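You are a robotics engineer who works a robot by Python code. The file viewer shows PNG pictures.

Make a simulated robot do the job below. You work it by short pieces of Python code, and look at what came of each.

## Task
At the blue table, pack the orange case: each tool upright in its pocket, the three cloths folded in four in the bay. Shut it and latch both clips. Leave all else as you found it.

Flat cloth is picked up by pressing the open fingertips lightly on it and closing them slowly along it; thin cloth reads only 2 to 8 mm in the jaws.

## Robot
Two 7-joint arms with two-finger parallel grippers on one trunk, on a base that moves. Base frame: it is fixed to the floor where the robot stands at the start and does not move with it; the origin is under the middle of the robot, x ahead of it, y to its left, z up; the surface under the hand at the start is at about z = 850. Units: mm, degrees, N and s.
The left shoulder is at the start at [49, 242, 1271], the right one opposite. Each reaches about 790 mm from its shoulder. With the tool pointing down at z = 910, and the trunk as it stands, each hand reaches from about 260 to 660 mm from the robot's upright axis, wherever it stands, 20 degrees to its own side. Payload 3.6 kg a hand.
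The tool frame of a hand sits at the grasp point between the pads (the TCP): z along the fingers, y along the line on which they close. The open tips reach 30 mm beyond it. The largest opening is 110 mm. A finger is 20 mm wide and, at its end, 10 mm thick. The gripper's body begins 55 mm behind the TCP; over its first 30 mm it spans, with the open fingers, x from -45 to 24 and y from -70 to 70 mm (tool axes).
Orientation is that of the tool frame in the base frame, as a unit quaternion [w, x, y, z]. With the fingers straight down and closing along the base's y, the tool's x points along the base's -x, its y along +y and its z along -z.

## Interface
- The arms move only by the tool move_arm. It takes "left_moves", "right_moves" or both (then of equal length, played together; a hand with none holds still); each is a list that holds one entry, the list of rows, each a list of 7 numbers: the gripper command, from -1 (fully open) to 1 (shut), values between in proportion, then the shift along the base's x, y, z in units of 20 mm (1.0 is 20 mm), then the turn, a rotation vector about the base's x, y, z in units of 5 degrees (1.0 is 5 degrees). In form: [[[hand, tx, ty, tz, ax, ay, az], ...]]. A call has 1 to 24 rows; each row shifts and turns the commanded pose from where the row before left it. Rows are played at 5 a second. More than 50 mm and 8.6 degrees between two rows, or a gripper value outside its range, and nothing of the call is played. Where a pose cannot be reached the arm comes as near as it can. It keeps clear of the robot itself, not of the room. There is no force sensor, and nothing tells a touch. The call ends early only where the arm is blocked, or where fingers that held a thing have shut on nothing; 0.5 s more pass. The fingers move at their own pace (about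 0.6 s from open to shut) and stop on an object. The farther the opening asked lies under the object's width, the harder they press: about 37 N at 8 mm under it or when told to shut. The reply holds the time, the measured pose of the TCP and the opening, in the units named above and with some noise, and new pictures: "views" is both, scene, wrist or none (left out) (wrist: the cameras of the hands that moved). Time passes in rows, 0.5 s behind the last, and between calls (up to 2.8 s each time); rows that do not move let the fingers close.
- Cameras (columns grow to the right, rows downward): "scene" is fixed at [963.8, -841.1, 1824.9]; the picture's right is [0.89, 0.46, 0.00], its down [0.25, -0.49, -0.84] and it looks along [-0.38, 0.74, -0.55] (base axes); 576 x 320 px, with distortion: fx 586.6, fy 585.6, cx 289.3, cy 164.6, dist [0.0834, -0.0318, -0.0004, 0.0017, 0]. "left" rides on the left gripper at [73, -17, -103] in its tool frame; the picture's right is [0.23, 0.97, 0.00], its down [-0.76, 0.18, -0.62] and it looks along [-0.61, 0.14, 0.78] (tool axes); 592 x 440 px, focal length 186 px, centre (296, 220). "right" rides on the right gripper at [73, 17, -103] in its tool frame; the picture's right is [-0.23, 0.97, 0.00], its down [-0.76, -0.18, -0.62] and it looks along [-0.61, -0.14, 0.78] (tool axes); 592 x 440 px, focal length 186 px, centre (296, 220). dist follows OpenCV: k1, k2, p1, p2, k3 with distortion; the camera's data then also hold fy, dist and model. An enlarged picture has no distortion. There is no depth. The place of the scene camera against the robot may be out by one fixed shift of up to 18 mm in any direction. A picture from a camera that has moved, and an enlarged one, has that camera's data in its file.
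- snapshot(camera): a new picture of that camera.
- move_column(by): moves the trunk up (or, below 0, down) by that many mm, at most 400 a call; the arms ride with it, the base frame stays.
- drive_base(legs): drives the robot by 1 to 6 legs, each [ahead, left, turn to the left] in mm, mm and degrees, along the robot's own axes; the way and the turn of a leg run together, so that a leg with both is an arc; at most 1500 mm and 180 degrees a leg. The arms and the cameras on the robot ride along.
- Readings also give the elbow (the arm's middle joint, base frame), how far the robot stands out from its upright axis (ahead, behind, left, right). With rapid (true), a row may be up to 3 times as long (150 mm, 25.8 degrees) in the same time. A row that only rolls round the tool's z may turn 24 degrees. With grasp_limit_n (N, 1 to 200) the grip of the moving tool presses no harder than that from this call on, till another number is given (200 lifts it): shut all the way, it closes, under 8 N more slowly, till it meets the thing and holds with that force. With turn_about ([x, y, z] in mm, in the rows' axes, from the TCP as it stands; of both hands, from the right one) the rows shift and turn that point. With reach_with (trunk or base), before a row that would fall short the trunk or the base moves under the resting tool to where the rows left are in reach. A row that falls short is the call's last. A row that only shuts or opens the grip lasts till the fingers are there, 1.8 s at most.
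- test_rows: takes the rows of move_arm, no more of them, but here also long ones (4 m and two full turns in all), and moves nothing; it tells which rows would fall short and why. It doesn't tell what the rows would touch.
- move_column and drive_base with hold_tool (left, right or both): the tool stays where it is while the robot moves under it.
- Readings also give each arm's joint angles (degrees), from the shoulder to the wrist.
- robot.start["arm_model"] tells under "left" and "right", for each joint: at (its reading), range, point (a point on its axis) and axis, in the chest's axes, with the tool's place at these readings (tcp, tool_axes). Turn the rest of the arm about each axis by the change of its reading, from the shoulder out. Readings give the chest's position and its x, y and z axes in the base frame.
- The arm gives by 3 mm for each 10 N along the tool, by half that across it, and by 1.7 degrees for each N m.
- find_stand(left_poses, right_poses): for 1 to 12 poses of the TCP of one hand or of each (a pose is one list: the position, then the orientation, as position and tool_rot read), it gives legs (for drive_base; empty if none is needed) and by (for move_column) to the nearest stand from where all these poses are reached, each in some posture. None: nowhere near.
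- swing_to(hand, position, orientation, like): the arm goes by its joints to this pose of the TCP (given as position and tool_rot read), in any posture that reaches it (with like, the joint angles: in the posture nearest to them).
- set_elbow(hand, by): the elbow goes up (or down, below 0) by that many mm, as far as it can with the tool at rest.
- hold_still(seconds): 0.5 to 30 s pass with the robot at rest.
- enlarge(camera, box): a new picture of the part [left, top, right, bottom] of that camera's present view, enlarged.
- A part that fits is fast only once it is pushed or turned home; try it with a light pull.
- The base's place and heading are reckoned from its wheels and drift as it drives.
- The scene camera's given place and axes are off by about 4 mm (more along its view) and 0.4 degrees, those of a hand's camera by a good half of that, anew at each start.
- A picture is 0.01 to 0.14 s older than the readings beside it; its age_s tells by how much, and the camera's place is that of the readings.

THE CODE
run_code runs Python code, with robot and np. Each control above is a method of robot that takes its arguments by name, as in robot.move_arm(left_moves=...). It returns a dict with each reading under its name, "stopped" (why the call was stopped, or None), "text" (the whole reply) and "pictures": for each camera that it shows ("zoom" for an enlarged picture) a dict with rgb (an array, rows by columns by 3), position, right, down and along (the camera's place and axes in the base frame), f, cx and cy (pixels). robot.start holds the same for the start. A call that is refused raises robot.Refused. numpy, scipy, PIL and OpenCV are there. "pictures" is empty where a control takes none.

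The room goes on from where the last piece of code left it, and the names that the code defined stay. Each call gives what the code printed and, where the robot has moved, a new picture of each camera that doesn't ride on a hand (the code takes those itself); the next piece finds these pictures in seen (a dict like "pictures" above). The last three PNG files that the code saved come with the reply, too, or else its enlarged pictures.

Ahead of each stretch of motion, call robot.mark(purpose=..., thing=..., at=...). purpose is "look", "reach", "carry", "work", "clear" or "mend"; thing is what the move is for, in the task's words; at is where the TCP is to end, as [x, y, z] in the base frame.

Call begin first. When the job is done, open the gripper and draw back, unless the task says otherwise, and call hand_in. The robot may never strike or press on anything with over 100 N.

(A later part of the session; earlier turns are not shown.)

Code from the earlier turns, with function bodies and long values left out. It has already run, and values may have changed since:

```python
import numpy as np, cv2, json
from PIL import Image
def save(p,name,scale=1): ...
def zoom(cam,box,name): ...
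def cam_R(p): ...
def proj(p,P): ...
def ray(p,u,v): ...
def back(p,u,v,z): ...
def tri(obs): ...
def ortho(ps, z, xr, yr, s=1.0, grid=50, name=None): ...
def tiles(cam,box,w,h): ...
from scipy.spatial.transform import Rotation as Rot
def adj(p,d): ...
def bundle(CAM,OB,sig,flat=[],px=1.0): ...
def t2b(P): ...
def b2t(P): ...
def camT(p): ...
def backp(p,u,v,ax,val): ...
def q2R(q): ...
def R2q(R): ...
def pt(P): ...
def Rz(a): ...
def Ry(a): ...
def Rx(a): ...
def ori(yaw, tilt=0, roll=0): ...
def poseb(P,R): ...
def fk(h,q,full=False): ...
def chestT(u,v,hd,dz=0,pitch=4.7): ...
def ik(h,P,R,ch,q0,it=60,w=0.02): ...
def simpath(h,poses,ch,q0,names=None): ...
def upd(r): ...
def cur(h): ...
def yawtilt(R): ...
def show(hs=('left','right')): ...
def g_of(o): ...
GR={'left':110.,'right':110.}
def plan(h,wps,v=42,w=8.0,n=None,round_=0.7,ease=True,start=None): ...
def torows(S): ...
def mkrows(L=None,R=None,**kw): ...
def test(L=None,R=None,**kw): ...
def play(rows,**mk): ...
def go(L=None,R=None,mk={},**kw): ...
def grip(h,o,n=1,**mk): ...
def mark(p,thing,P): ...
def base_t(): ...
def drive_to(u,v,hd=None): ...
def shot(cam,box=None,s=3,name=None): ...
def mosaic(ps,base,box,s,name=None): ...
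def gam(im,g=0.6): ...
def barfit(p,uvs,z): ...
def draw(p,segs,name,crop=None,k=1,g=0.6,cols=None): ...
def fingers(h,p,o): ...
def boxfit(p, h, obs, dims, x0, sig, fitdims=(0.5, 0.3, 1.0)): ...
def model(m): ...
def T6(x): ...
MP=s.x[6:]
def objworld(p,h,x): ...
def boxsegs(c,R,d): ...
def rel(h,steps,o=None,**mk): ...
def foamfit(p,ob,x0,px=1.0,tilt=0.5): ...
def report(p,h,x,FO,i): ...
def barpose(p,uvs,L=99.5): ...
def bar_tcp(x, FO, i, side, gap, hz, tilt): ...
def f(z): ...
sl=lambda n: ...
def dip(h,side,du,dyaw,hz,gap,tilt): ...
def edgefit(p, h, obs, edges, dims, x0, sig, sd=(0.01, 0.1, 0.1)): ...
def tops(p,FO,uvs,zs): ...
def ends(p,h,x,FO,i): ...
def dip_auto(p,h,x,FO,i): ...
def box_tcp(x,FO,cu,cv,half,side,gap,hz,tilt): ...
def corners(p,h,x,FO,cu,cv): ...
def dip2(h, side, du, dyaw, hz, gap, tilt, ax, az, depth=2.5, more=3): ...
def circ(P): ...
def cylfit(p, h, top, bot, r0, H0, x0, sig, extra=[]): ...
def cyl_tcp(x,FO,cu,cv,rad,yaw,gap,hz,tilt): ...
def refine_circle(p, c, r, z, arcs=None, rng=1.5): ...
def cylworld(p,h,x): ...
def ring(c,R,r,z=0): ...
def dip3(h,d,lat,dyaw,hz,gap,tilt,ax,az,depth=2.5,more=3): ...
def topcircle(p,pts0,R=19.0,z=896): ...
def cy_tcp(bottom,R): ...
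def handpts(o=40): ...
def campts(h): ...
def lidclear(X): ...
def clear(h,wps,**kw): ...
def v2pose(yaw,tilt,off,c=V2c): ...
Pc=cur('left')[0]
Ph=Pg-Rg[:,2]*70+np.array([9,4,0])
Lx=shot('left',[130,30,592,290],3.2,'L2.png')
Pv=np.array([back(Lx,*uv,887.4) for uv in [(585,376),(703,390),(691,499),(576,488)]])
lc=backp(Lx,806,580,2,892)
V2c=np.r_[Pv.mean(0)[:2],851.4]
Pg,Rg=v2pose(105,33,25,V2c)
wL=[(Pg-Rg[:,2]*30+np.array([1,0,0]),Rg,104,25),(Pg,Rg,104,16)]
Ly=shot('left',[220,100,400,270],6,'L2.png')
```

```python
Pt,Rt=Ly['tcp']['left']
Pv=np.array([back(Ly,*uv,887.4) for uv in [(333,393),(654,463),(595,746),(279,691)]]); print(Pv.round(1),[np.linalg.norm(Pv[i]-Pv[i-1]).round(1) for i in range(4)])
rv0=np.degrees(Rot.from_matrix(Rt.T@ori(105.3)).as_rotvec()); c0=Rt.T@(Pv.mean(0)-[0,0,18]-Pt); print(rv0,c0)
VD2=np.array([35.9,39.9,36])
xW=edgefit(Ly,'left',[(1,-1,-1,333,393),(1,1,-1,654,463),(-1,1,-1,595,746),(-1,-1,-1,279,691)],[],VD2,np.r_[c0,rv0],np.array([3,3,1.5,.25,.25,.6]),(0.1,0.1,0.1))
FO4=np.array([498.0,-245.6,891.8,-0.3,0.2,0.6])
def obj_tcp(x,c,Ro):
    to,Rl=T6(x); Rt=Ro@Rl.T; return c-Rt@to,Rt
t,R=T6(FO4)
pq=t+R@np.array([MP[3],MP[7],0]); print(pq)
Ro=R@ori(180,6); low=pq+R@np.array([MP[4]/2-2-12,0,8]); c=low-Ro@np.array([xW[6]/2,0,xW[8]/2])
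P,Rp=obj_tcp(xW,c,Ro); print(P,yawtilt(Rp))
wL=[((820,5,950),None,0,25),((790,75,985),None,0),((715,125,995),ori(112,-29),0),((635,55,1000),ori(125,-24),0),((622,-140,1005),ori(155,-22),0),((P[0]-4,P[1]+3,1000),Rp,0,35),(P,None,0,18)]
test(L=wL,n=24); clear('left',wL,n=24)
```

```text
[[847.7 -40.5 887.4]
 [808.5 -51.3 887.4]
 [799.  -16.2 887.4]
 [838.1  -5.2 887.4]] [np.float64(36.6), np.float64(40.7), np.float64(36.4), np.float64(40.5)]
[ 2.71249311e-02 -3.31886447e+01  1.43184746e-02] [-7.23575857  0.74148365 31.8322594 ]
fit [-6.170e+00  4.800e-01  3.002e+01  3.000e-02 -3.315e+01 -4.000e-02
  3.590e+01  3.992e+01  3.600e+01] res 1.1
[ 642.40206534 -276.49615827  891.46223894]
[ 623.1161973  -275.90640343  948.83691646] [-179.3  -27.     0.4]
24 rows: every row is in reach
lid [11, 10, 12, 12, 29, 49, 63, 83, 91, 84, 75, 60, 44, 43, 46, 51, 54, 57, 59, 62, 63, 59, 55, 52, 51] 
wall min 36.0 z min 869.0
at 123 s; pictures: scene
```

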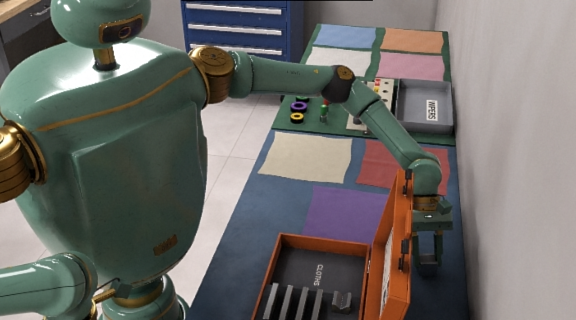

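```python
mark('carry','second V-block to its pocket',(633,-276,925))
go(L=wL,n=24)
Lz=shot('left',[130,60,470,280],4.4,'L2.png')
```

```text
left [ 623.6 -275.6  948.5] [-179.8  -26.6    0.3] open 40.0 q [  91.   21. -114.  100. -151.   92.   92.] elb [ 606.  -21. 1240.]
t 127.9 stopped None chest [ 165. -147. 1272.]
at 128 s; pictures: scene, L2.png
```

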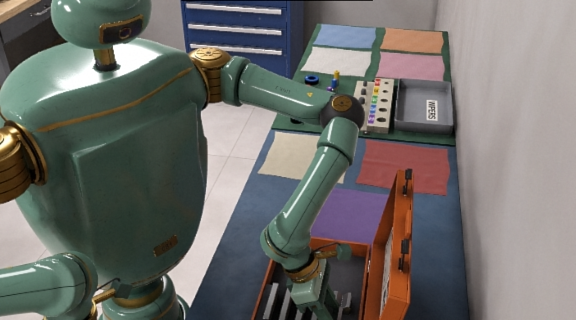

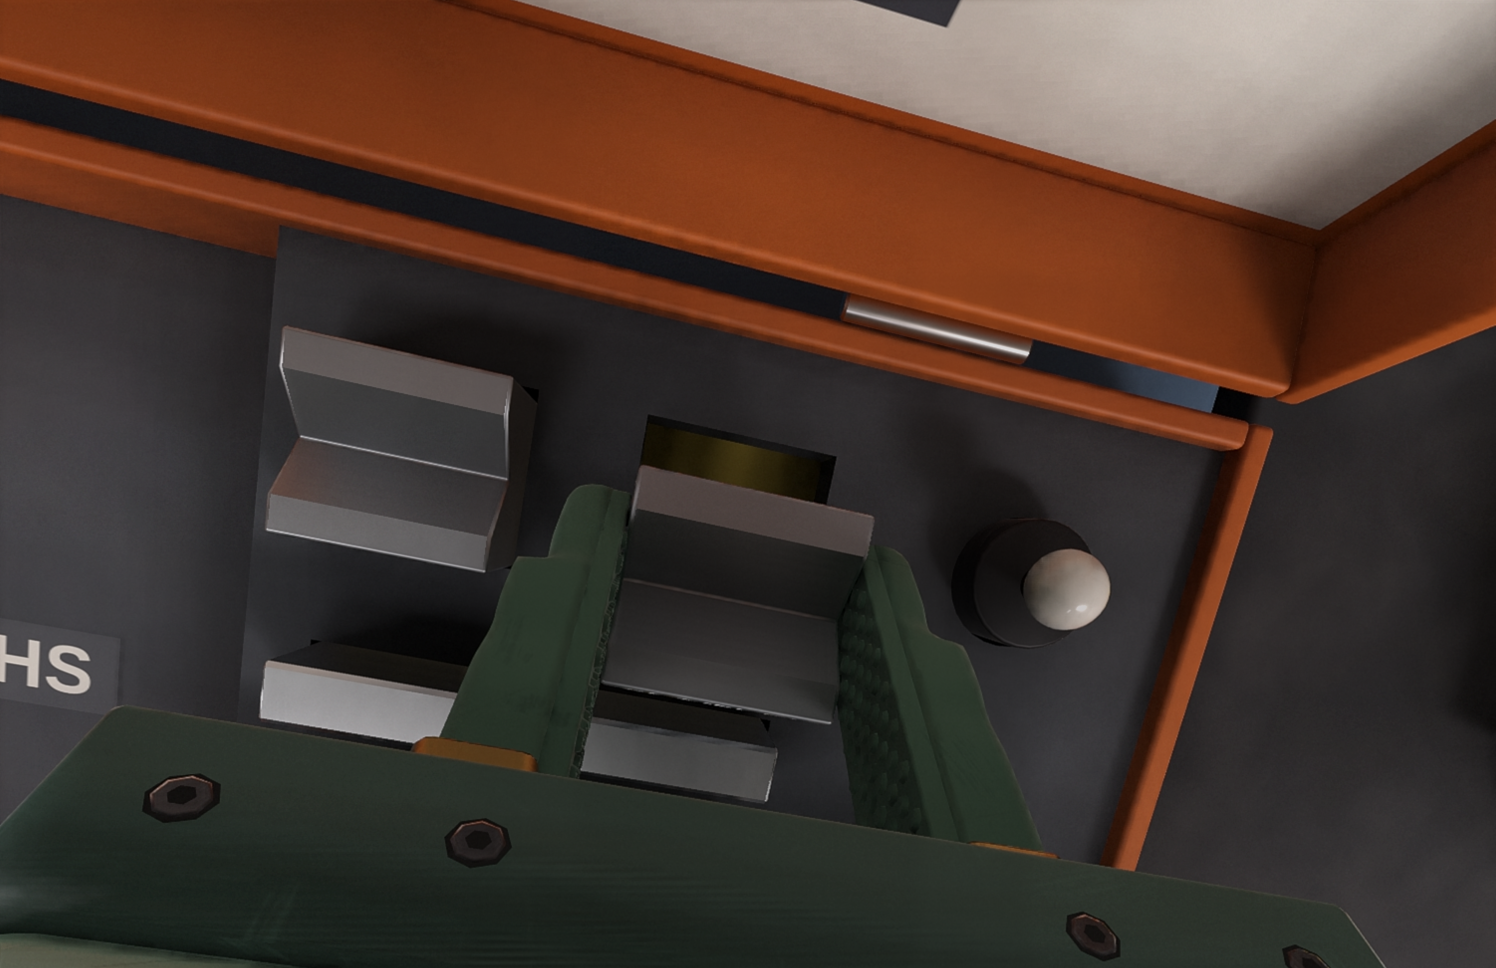

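```python
FO4=foamfit(Lz,dict(q2fl=(648,414),q2fr=(837,456),q1fr=(540,389),q1nr=(511,570),s4fl=(311,640),s4fr=(771,720)),FO4)
xW=edgefit(Lz,'left',[(1,-1,-1,640,464),(1,1,-1,875,516),(-1,1,-1,831,724),(-1,-1,-1,600,684)],[],VD2,xW[:6],np.array([3,3,1.5,.25,.25,.6]),(0.1,0.1,0.1))
e=corners(Lz,'left',xW,FO4,MP[3],MP[7]); print('pocket half',MP[4]/2,MP[5]/2)
tops(Lz,FO4,[(284,325),(514,377),(486,572),(265,531)],(20,21,22))
```

```text
foam [ 5.0189e+02 -2.4549e+02  8.9180e+02 -3.1000e-01  2.6000e-01  4.8000e-01] res 2.0
fit [-6.020e+00  5.800e-01  2.986e+01  4.000e-02 -3.313e+01 -3.000e-02
  3.592e+01  3.989e+01  3.600e+01] res 1.1
[[1.32, 20.25, 7.91], [1.03, -19.64, 7.86], [-34.67, -19.38, 11.78], [-34.38, 20.51, 11.83]]
pocket half 18.70495262565364 20.5420408879969
20 [[161.5, 52.9], [161.4, 13.1], [125.6, 13.2], [125.5, 53.1]]
21 [[161.4, 52.5], [161.3, 12.9], [125.7, 13.0], [125.5, 52.7]]
22 [[161.2, 52.1], [161.1, 12.7], [125.8, 12.9], [125.6, 52.2]]
at 128 s; pictures: none, as the robot has not moved
```

```python
rel('left',[(5,-0.1,-1,0,0,0.2),(7,-0.15,-2,0,0,0.2),(3.7,-0.1,-2)])
La2=shot('left',[130,60,470,280],4.4,'L2.png')
```

```text
left [ 639.2 -275.8  943.5] [-1.793e+02 -2.700e+01  1.000e-01] open 40.0 q [  90.   21. -114.   97. -151.   91.   91.] elb [ 605.  -19. 1236.]
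t 129.0 stopped None chest [ 165. -147. 1272.]
at 129 s; pictures: scene, L2.png
```

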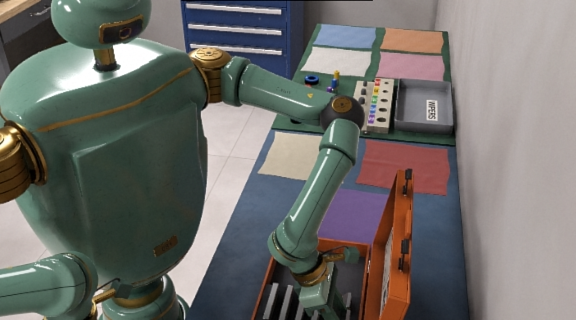

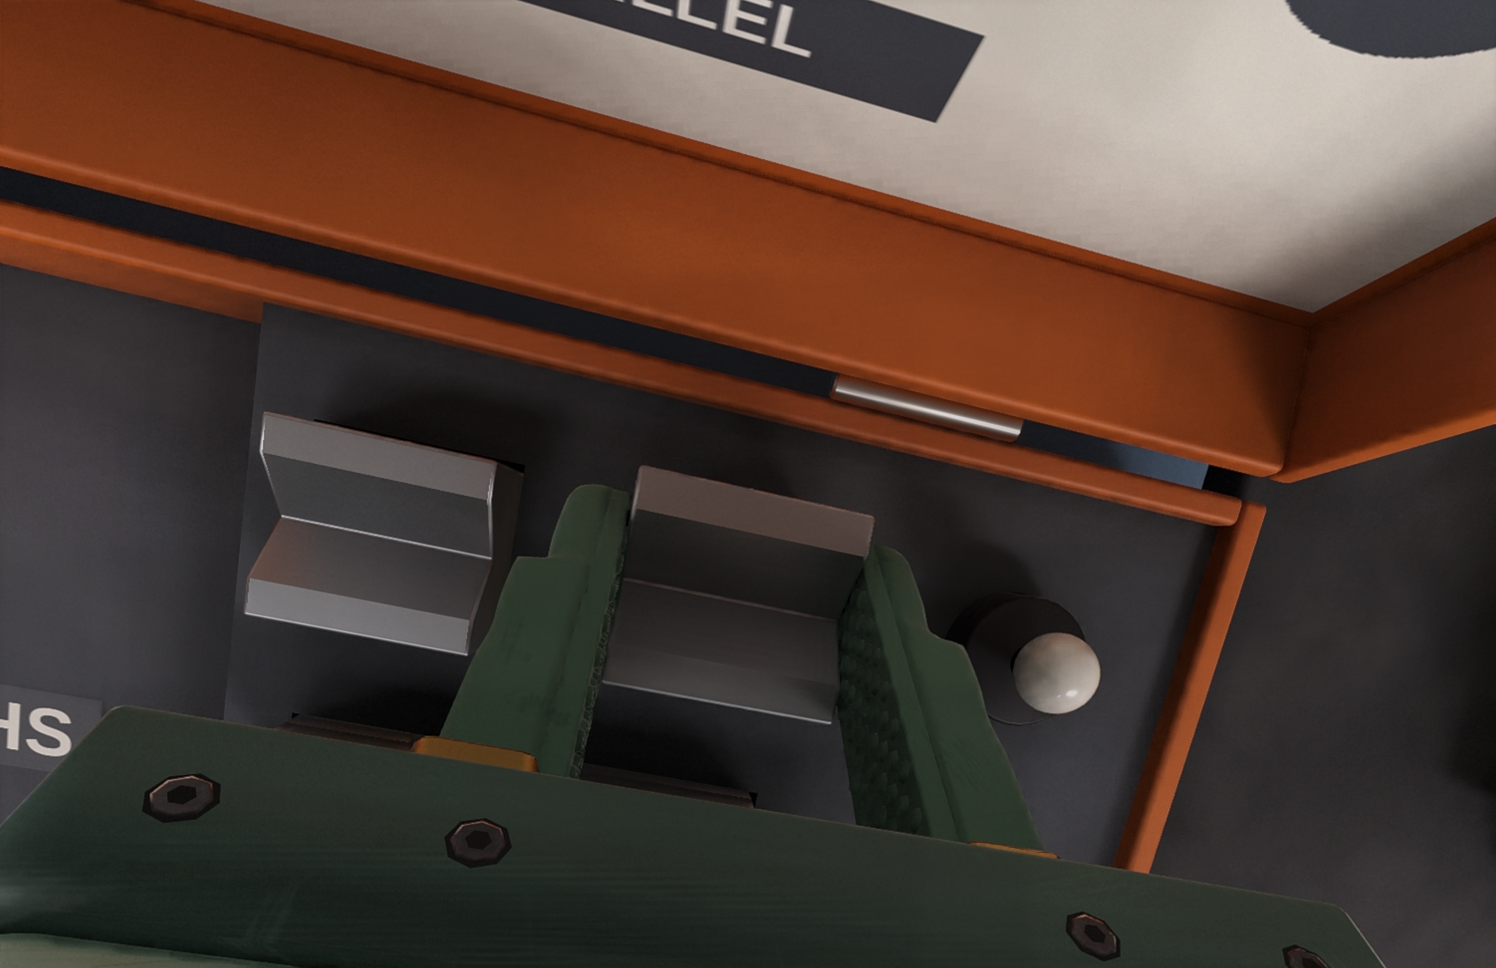

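```python
dd=[]
for a,b,z in [((540,389),(525,465),891.7),((311,640),(292,713),891.7),((771,720),(756,793),891.7),((280,225),(263,302),891.7),((514,377),(496,461),912),((486,572),(467,655),912),((1274,431),(1267,507),896)]:
    A,B=back(Lz,*a,z),back(La2,*b,z); dd.append(B-A); print(A.round(1),(B-A).round(2))
F5=FO4.copy(); F5[:3]+=np.median(dd,0)
xW=edgefit(La2,'left',[(1,-1,-1,640,464),(1,1,-1,875,516),(-1,1,-1,831,724),(-1,-1,-1,600,684)],[],VD2,xW[:6],np.array([3,3,1.5,.25,.25,.6]),(0.1,0.1,0.1))
e=corners(La2,'left',xW,F5,MP[3],MP[7])
lat=-e[:,1].mean(); gap=MP[4]/2-e[:2,0].mean(); hz=e[:2,2].mean(); tl=np.degrees(np.arcsin((e[2:,2].mean()-hz)/35.9)); print(lat,gap,hz,tl)
assert abs(lat)<1.2 and 0.8<gap<3.5
v_=Rot.from_rotvec(np.radians(xW[3:6])).as_matrix().T@xW[:3]; ax,az=v_[0]+18,v_[2]+18; print(ax,az)
dip3('left',(1,0.008),(0,lat),0,hz,gap+0.1,tl,ax,az,depth=2.3,more=3.5)
Lb2=shot('left',[130,60,470,280],3,'L2.png')
```

```text
[ 664.6 -233.2  891.7] [-0.17  0.17  0.  ]
[ 604.3 -194.4  891.7] [0.1  0.06 0.  ]
[ 604.9 -295.4  891.7] [-0.23  0.45  0.  ]
[ 683.1 -180.9  891.7] [-0.02  0.16  0.  ]
[ 663.1 -231.1  912. ] [0.01 0.31 0.  ]
[ 627.5 -231.3  912. ] [-0.11  0.21  0.  ]
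[ 690.7 -391.6  896. ] [ 0.04 -0.08  0.  ]
fit [ -6.02   0.51  29.77   0.05 -33.1    0.1   35.91  39.89  36.  ] res 1.0
[[17.04, 20.2, 3.3], [17.1, -19.69, 3.12], [-18.62, -19.77, 6.78], [-18.69, 20.12, 6.96]]
-0.21524313175669274 1.633347202581895 3.2083364559202185 5.853123798006051
29.221578421823686 46.223441719317464
left [ 635.5 -276.5  930.6] [-179.   -32.6    0.2] open 40.0 q [  91.   18. -120.   97. -156.   91.   98.] elb [ 601.  -38. 1238.]
t 131.0 stopped None chest [ 165. -147. 1272.]
at 131 s; pictures: scene, L2.png
```

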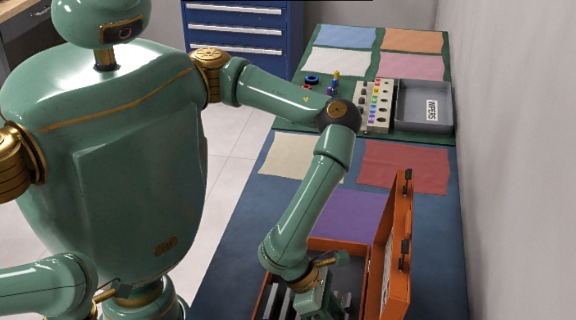

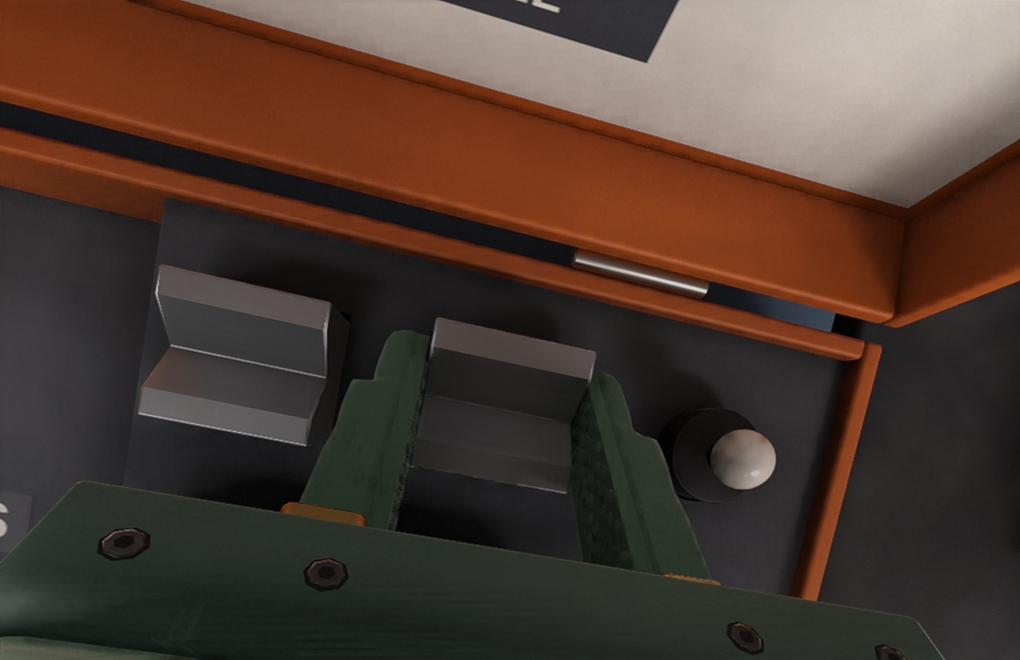

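```python
r=rel('left',[(-0.1,0,-3),(0,0,-3),(0,0,-1.8)])
assert cur('left')[0][2]<926.5
mark('clear','second V-block',(600,-270,1000))
rel('left',[(0,0,0.5,0,0,0,49),(0,0,0.5,0,0,0,49),(0,0,0,0,0,0,49)])
u0,v0,h0=base_t()
def relpose(a,l,z): return np.array([u0,v0,0])+Rz(h0)@np.array([a,l,z])
Pc=cur('left')[0]
wL=[((Pc[0]-15,Pc[1],975),None,49,25),(relpose(450,125,1020),ori(90+h0,-6),46)]
wR=[(relpose(450,-125,1020),ori(-90+h0,-6),46)]
print(wL[-1][0],wR[-1][0])
test(wL,wR); clear('left',wL)
```

```text
left [ 635.6 -276.4  924.9] [-178.9  -32.7    0.5] open 40.0 q [  90.   18. -120.   97. -156.   91.   99.] elb [ 600.  -37. 1234.]
t 131.9 stopped None chest [ 165. -147. 1272.]
left [ 635.5 -276.2  924.9] [-178.9  -32.8    0.5] open 48.8 q [  90.   18. -120.   97. -156.   91.   99.] elb [ 600.  -37. 1234.]
t 132.9 stopped None chest [ 165. -147. 1272.]
[ 592.974235   -253.49019934 1020.        ] [ 466.84232905 -469.33908699 1020.        ]
20 rows: every row is in reach
lid [33, 36, 44, 53, 56, 55, 54, 53, 54, 54, 56, 58, 60, 63, 65, 64, 62, 61, 61, 62, 62] 
wall min 251.0 z min 894.0
at 133 s; pictures: scene
```

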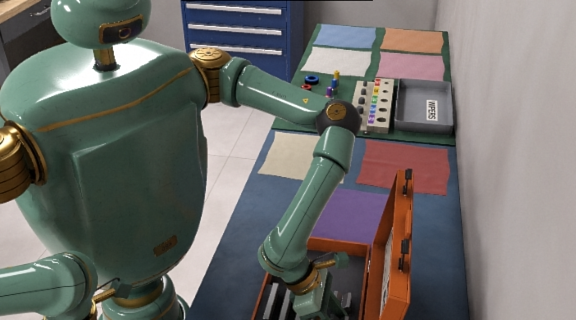

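```python
go(wL,wR)
Lc2=shot('left',[130,0,520,280],3.6,'L2.png')
mark('reach','purple cloth',(637,30,882))
drive_to(125,138,0); show()
Ld2=shot('left',[60,0,560,280],2.8,'L.png'); Rd2=shot('right',[40,0,540,280],2.8,'R.png')
```

```text
left [ 593.1 -253.3 1018.7] [59.5 -5.9 -0.1] open 46.0 q [ 112.   28. -124.  103.  -95.   66.  -43.] elb [ 607.   23. 1338.]
right [ 466.9 -468.7 1019.6] [-120.4   -5.8    0. ] open 47.6 q [  85.   36.  -88.  104. -127.   99.  -52.] elb [ 212. -638. 1225.]
t 137.4 stopped None chest [ 165. -147. 1272.]
None [119.  144.6   0.2]
left [ 574.9  263.6 1018.3] [89.5 -5.8 -0.1] open 46.0 q [ 112.   28. -124.  103.  -95.   66.  -42.] elb [ 449.  510. 1338.]
right [ 574.4   14.  1020.1] [-90.4  -6.1   0. ] open 47.6 q [  85.   36.  -88.  104. -127.   99.  -53.] elb [ 437. -260. 1225.]
t 140.2 stopped None chest [ 152.  141. 1272.]
at 140 s; pictures: scene, L2.png, L.png, R.png
```

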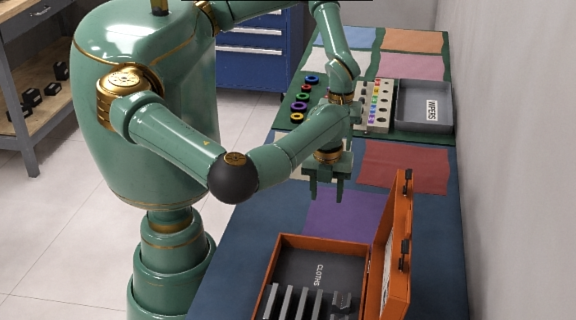

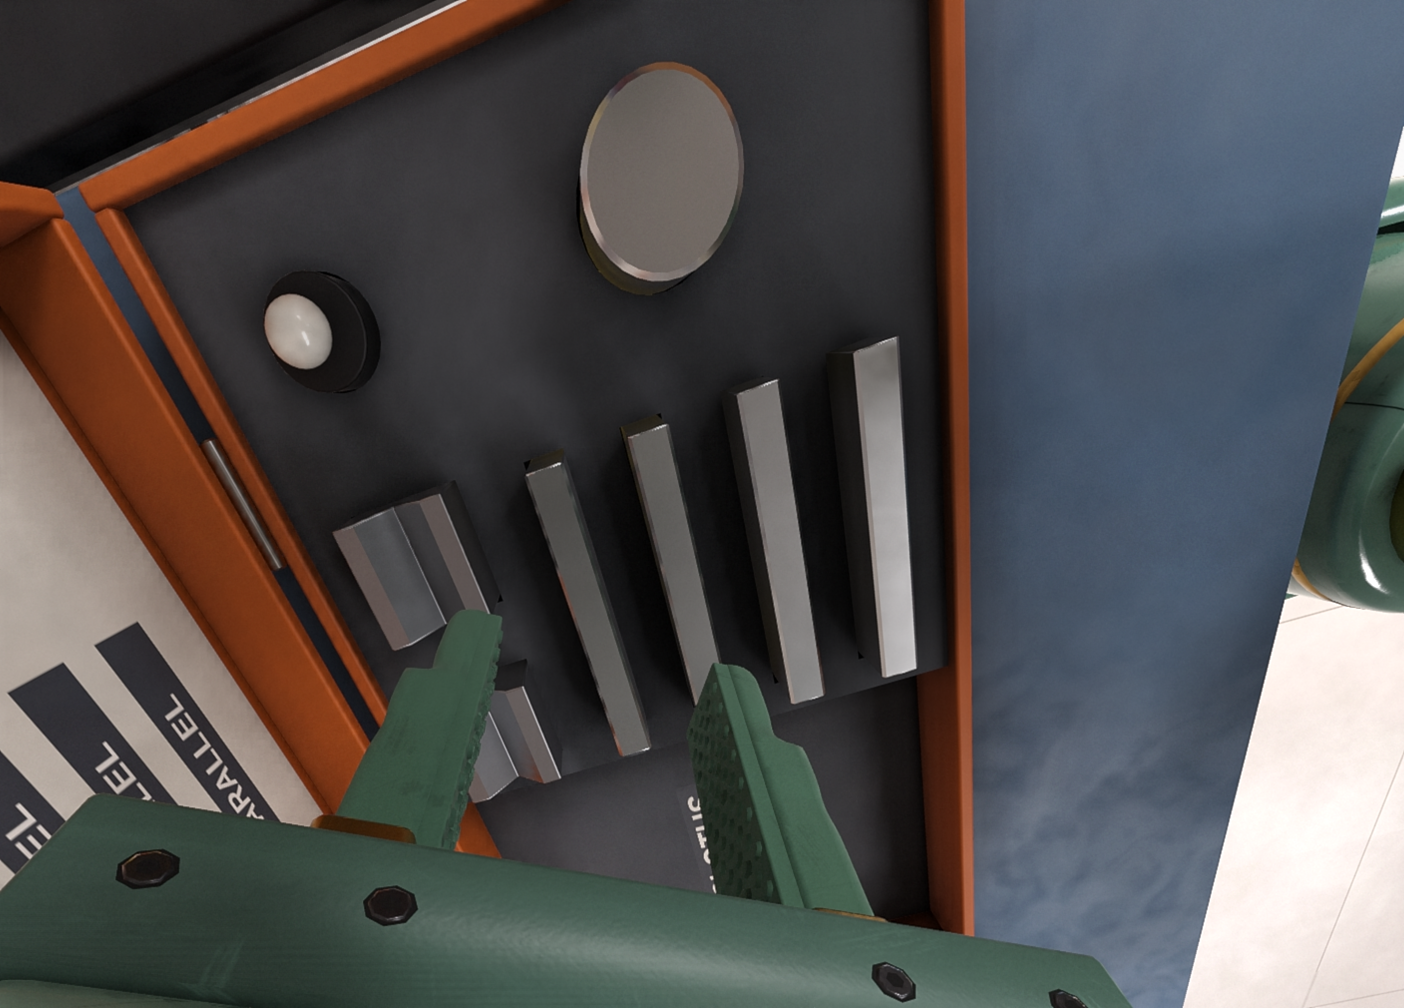

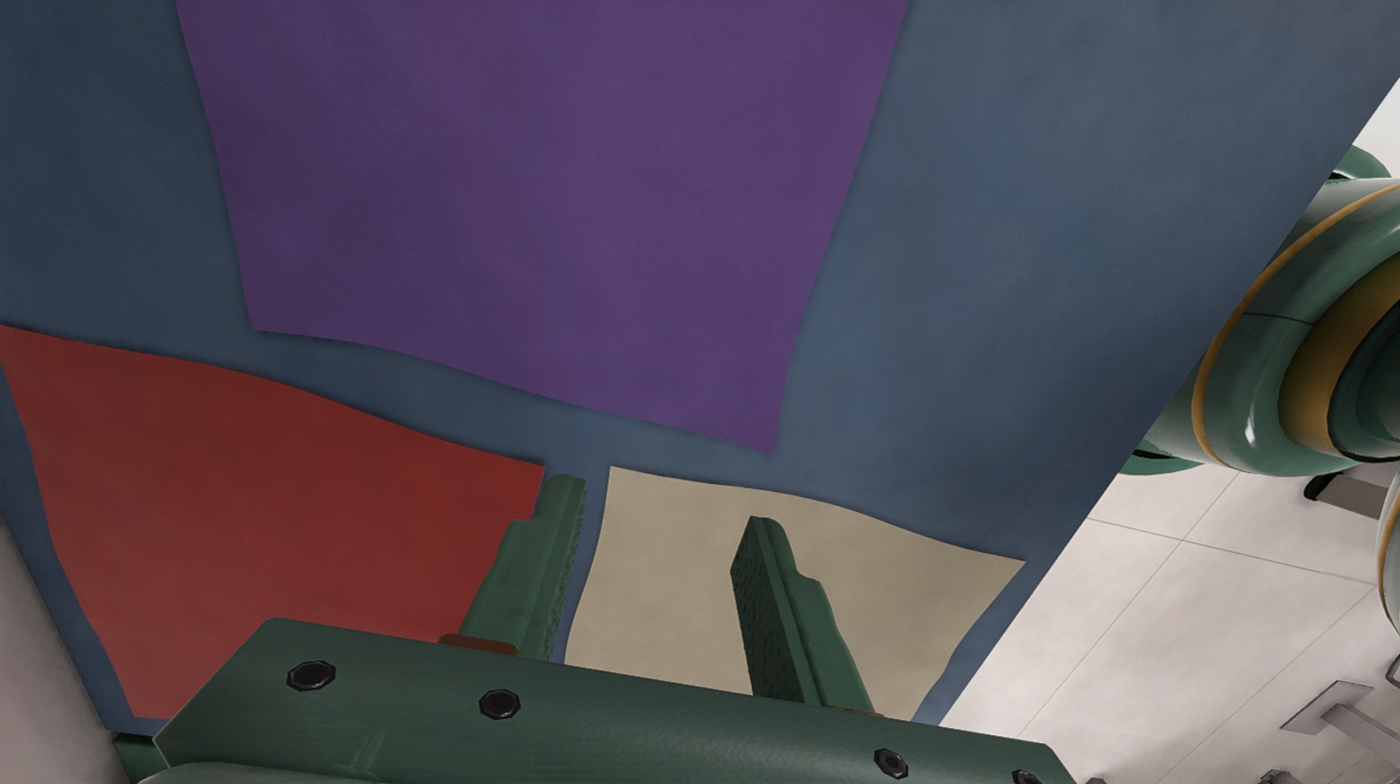

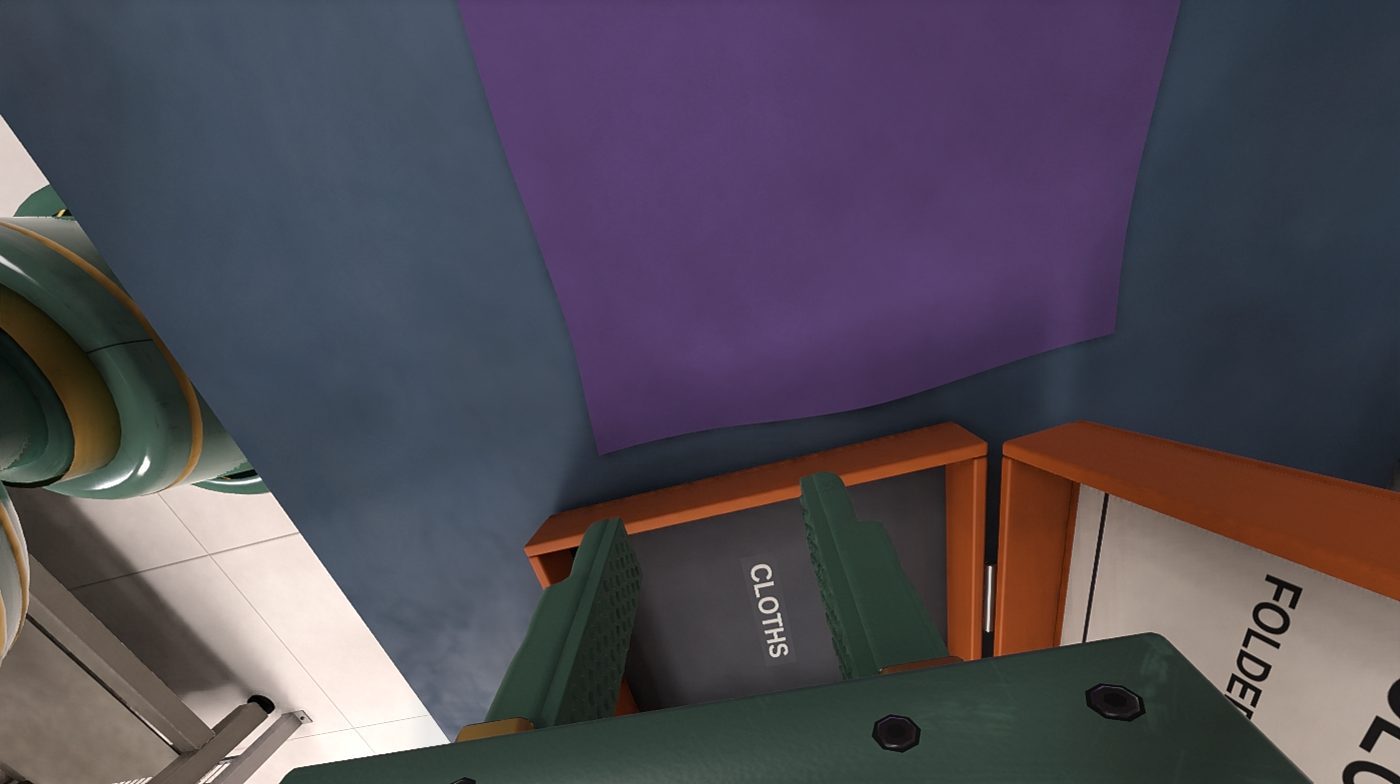

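```python
for z in (851,853):
    L_=[back(Ld2,*uv,z) for uv in [(254,330),(775,454),(500,383),(545,465),(610,465),(1026,561)]]
    R_=[back(Rd2,*uv,z) for uv in [(1115,333),(598,454),(870,407)]]
    print(z,np.round(L_,1)[:,:2].tolist(),'len',np.linalg.norm(L_[0]-L_[1]).round(1),np.linalg.norm(L_[4]-L_[5]).round(1)); print(np.round(R_,1)[:,:2].tolist(),np.linalg.norm(R_[0]-R_[1]).round(1))
a,b=back(Rd2,524,551,897),back(Rd2,988,444,897); print('rim',a,b,np.linalg.norm(a-b))
a=ortho(Ld2,852,(400,860),(-60,340),2); b=ortho(Rd2,852,(400,860),(-60,340),2)
Image.fromarray(gam(np.hstack([a,b]),0.8)).save('O1.png')
```

```text
851 [[765.1, 259.0], [510.3, 261.7], [653.6, 257.7], [628.2, 293.2], [594.6, 285.9], [340.7, 290.3]] len 254.8 253.9
[[761.8, 13.7], [506.1, 16.4], [648.7, 7.0]] 255.8
853 [[763.8, 258.6], [510.9, 261.3], [653.2, 257.3], [628.0, 292.5], [594.5, 285.3], [342.5, 289.6]] len 252.9 252.1
[[760.6, 14.2], [506.7, 16.8], [648.3, 7.5]] 254.0
rim [467.08882026 -10.65060524 897.        ] [687.87582827  -8.81955339 897.        ] 220.79460060343231
at 140 s; pictures: O1.png
```

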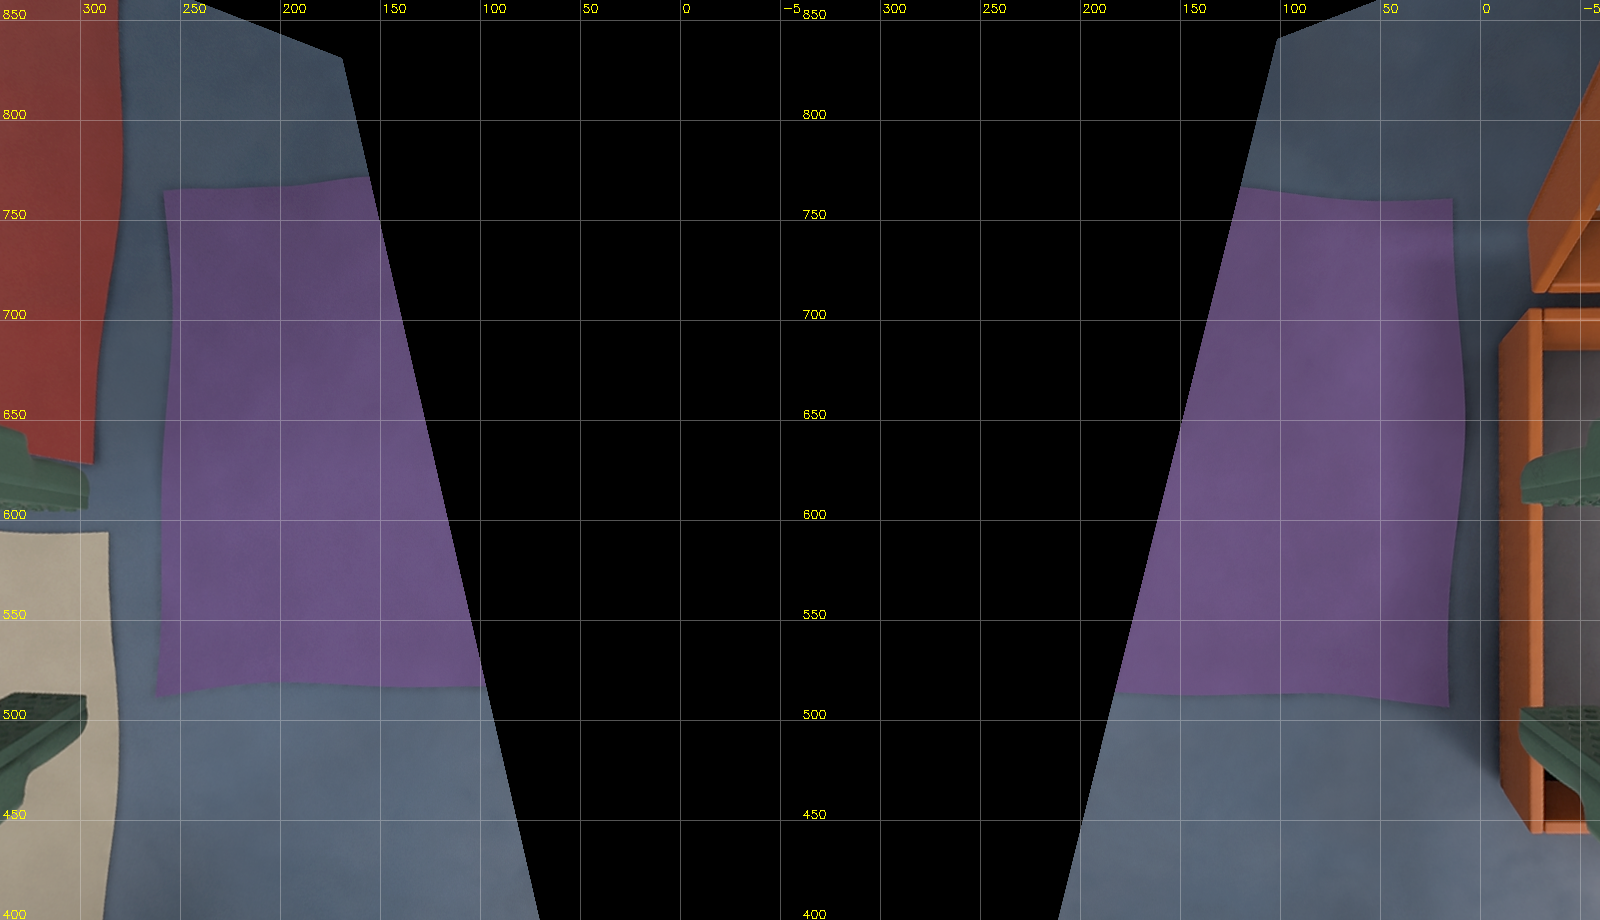

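```python
def tip(Ptip,R): return np.array(Ptip,float)-R[:,2]*30
RL=ori(90,-6); RR=ori(-90,-6)
TLp=np.array([639.3,241,854.5]); TRp=np.array([634.6,24.5,855])
up=np.array([0,0,1.])
wL=[(tip(TLp+up*70,RL),RL,46),(tip(TLp+up*10,RL),RL,46,22)]
wR=[(tip(TRp+up*70,RR),RR,46),(tip(TRp+up*10,RR),RR,46,22)]
test(wL,wR); clear('right',wR)
test(wL+[(tip(TLp-up*3,RL),RL,46,22)],wR+[(tip(TRp-up*3,RR),RR,46,22)])
```

```text
7 rows: every row is in reach
lid [86, 78, 54, 27, 14, 10, 8, 7] 
wall min 217.0 z min 864.0
8 rows: every row is in reach
at 140 s; pictures: scene
```

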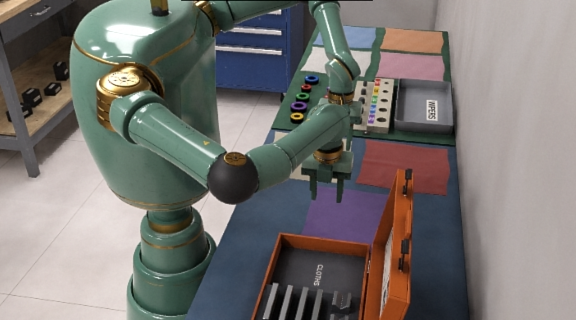

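```python
RL=ori(90,-7); RR=ori(-90,-4)
TLp=np.array([639.3,239,854.5]); TRp=np.array([634.8,32,855])
wL=[(tip(TLp+up*70,RL),RL,46),(tip(TLp+up*9,RL),RL,46,22)]
wR=[(tip(TRp+up*70,RR),RR,46),(tip(TRp+up*9,RR),RR,46,22)]
r=test(wL+[(tip(TLp-up*3,RL),RL,46,22)],wR+[(tip(TRp-up*3,RR),RR,46,22)]); clear('right',wR)
assert 'every row' in r['text']
go(wL,wR)
Le2=shot('left',[60,0,560,280],2.8,'L.png'); Re2=shot('right',[40,0,540,280],2.8,'R.png')
```

```text
8 rows: every row is in reach
lid [86, 78, 54, 29, 20, 17, 16, 16] 
wall min 217.0 z min 863.0
left [639.6 242.7 893.1] [90.  -7.  -0.1] open 46.0 q [  91.   16. -123.   73.  -93.   60.  -54.] elb [ 476.  449. 1237.]
right [635.   30.6 893.5] [-90.   -3.8  -0. ] open 47.6 q [  74.   22.  -92.   75. -129.   86.  -61.] elb [ 451. -192. 1164.]
t 142.1 stopped None chest [ 152.  142. 1272.]
at 142 s; pictures: scene, L.png, R.png
```

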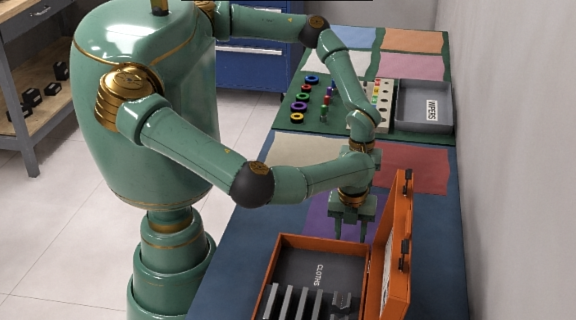

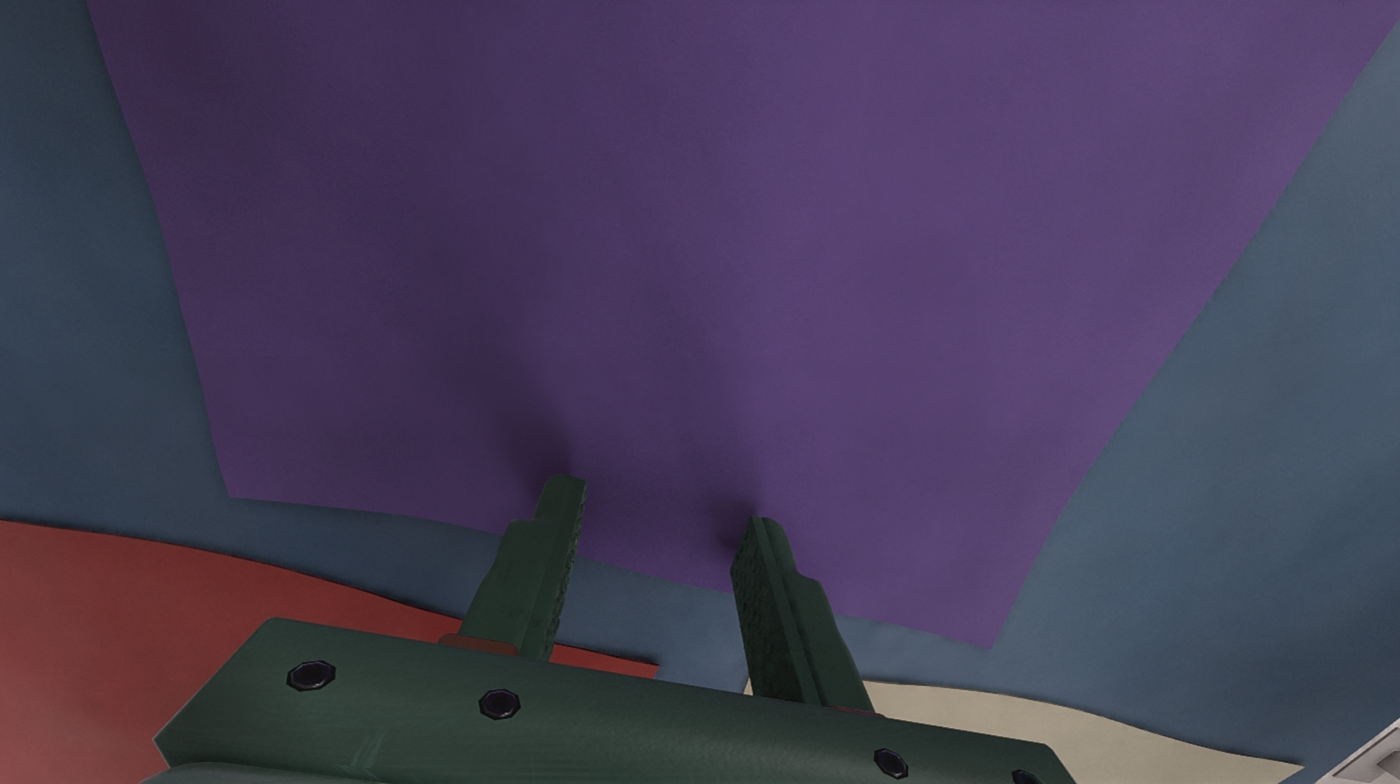

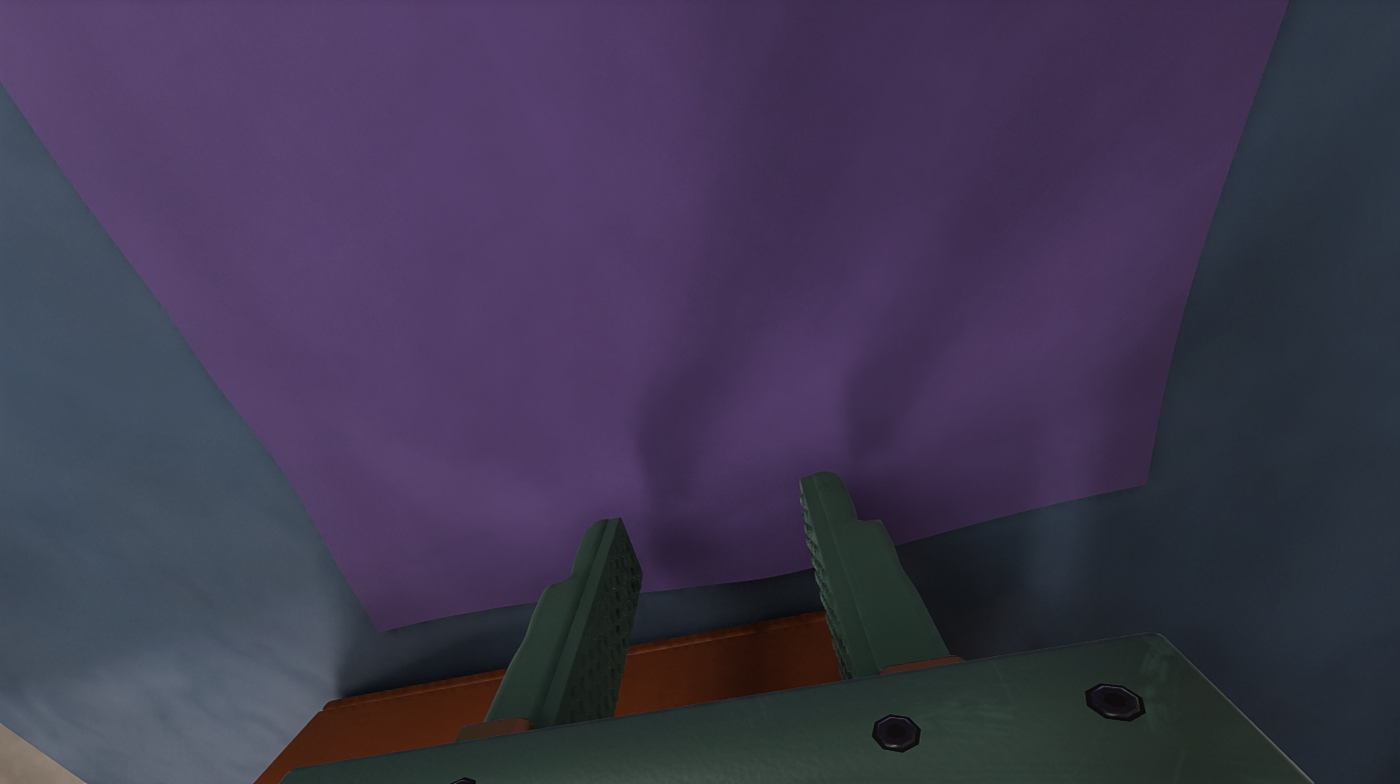

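```python
for a,b in [((254,330),(229,497)),((775,454),(992,649)),((545,465),(660,664))]:
    X_,e=tri([(Ld2,*a),(Le2,*b)]);print('L',X_.round(1),np.round(e,1))
for a,b in [((1115,333),(1148,484)),((598,454),(382,632))]:
    X_,e=tri([(Rd2,*a),(Re2,*b)]);print('R',X_.round(1),np.round(e,1))
for z in (851,853):
    L_=[back(Le2,*uv,z) for uv in [(229,497),(992,649)]];R_=[back(Re2,*uv,z) for uv in [(1148,484),(382,632)]]
    print(z,np.round(L_,1).tolist(),np.linalg.norm(L_[0]-L_[1]).round(1),np.round(R_,1).tolist(),np.linalg.norm(R_[0]-R_[1]).round(1))
```

```text
L [763.2 258.3 854.1] [0.1 0.1]
L [510.6 261.6 851.8] [0.1 0.1]
L [627.7 292.3 853.2] [0.3 0.3]
R [760.1  14.4 853.9] [0. 0.]
R [506.9  15.9 852.5] [0.9 0.9]
851 [[765.6, 259.9, 851.0], [509.8, 262.1, 851.0]] 255.8 [[762.2, 12.8, 851.0], [505.8, 14.2, 851.0]] 256.4
853 [[764.2, 258.9, 853.0], [511.7, 261.1, 853.0]] 252.5 [[760.7, 13.9, 853.0], [507.7, 15.3, 853.0]] 253.0
at 142 s; pictures: none, as the robot has not moved
```

```python
def rel2(L,R,**mk):
    rows={}
    for h,steps in (('left',L),('right',R)):
        if steps is None: continue
        rr=[]
        for s in steps:
            s=list(s); oo=s[6] if len(s)>6 else GR[h]; s=(s+[0,0,0])[:6] if len(s)==3 else s[:6]
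            rr.append([g_of(oo)]+[float(x) for x in t2b(s[:3])/20]+[float(x) for x in t2b(s[3:6])/5])
        rows[h]=rr
    r=play(rows,**mk); show(list(rows)); return r
mark('work','purple cloth: pinch its middle line',(635,30,883))
rel2([(0,0,-5),(0,0,-4),(0,0,-3)],[(0,0,-5),(0,0,-4.5),(0,0,-3.3)])
```

```text
left [639.6 242.3 887.1] [90.  -7.  -0.2] open 46.0 q [  90.   16. -123.   72.  -93.   59.  -54.] elb [ 475.  446. 1232.]
right [633.8  29.8 880.7] [-90.   -3.8  -0. ] open 47.6 q [  73.   22.  -92.   73. -129.   84.  -61.] elb [ 449. -188. 1157.]
t 143.0 stopped None chest [ 151.  141. 1272.]
at 143 s; pictures: scene
```

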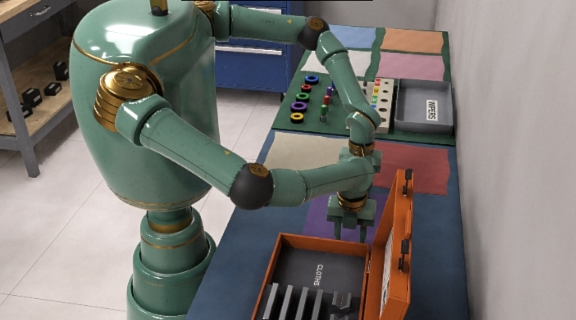

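```python
Lf2=shot('left',[110,140,440,250],4.5); Rf2=shot('right',[150,140,480,250],4.5)
Image.fromarray(gam(np.vstack([Lf2['rgb'],Rf2['rgb']]),0.7)).save('L.png')
print(Lf2['position'],Le2['position'],Rf2['position'],Re2['position'])
```

```text
[656.26808859 182.56770225 997.9       ] [ 656.25520507  182.88366746 1003.6       ] [651.27999572  95.32941404 988.7       ] [ 652.38139662   96.2604973  1001.6       ]
at 143 s; pictures: L.png
```

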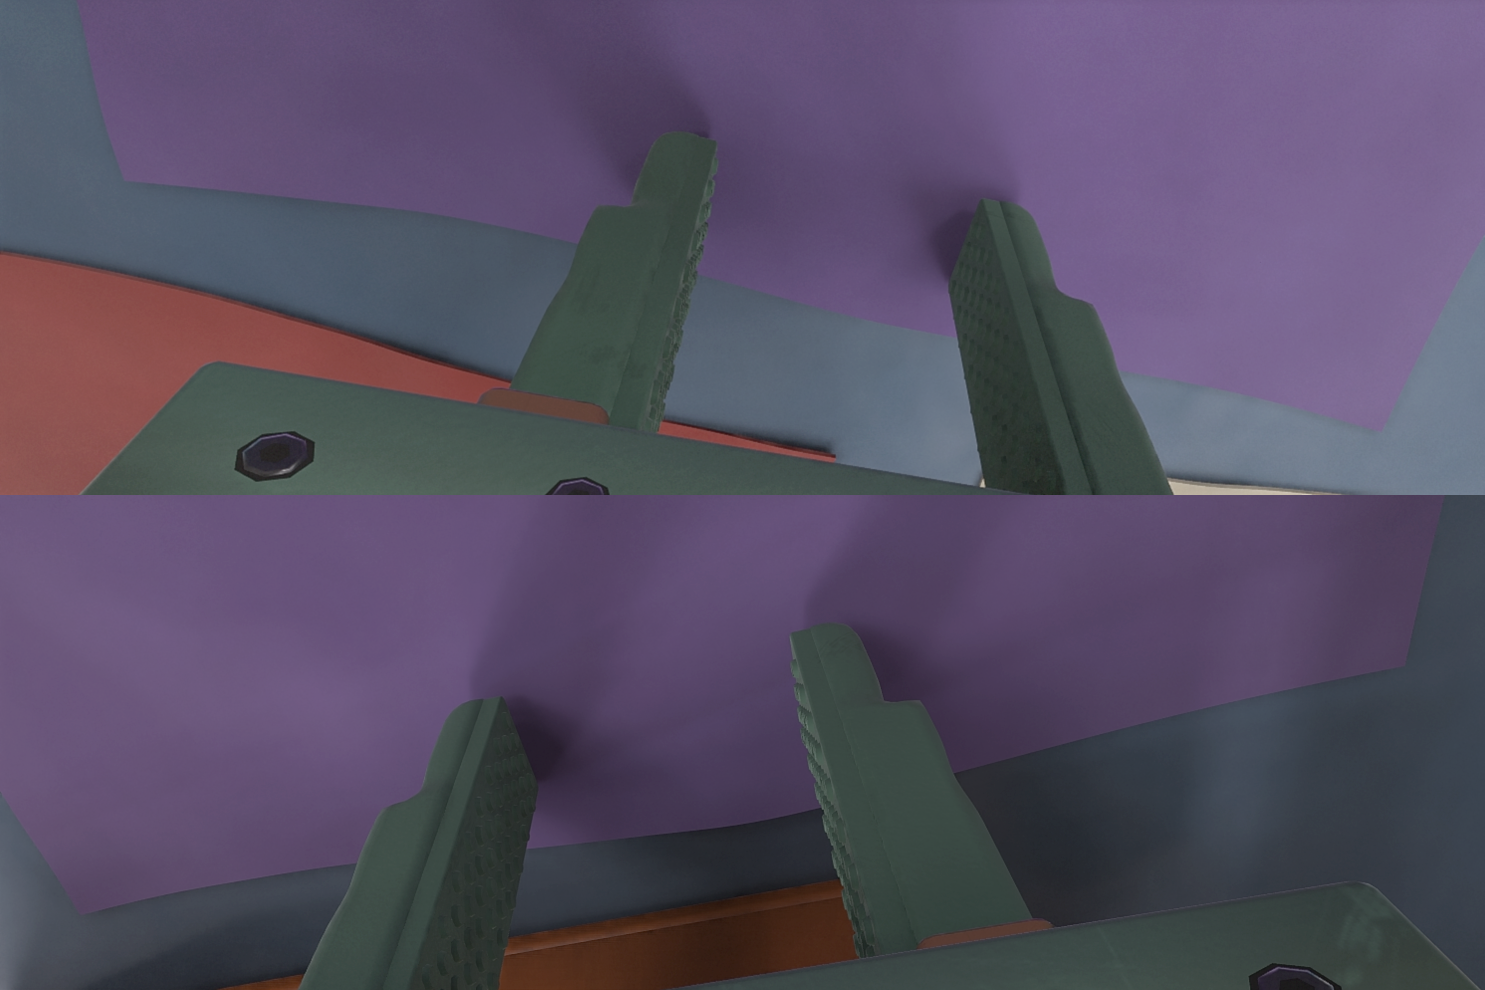

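```python
rel2([(0,0,1.7),(0,0,1.5)],[(0,0,-1.6),(0,0,-1.4)])
```

```text
left [639.4 242.5 887.2] [90.  -7.2 -0.2] open 45.6 q [  91.   16. -123.   72.  -93.   59.  -54.] elb [ 475.  447. 1232.]
right [634.3  29.8 879.6] [-90.   -3.8  -0. ] open 45.6 q [  73.   22.  -93.   73. -129.   84.  -61.] elb [ 449. -188. 1157.]
t 144.1 stopped None chest [ 151.  141. 1272.]
at 144 s; pictures: scene
```

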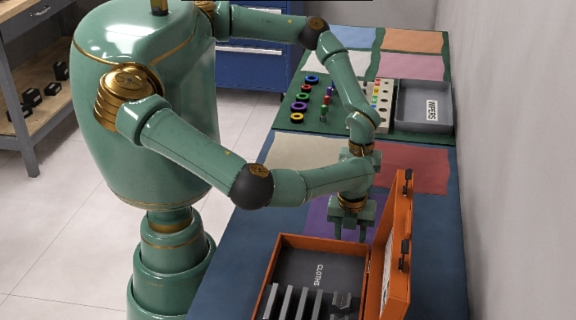

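```python
st=[(0,0,0,0,0,0,o) for o in (41,36,31,26,21,16,0,0)]
rel2(st,st)
Lf2=shot('left',[110,100,440,250],4); Rf2=shot('right',[150,100,480,250],4)
Image.fromarray(gam(np.vstack([Lf2['rgb'],Rf2['rgb']]),0.7)).save('L.png')
Sx=shot('scene',[270,140,430,260],6,'S.png')
```

```text
left [639.1 242.3 887.3] [90.1 -7.2 -0.2] open 2.4 q [  91.   16. -123.   72.  -94.   59.  -54.] elb [ 475.  446. 1233.]
right [634.4  30.1 879.6] [-90.2  -4.1  -0.1] open 7.6 q [  73.   22.  -92.   73. -129.   84.  -61.] elb [ 449. -188. 1156.]
t 147.5 stopped None chest [ 151.  142. 1272.]
at 148 s; pictures: scene, L.png, S.png
```

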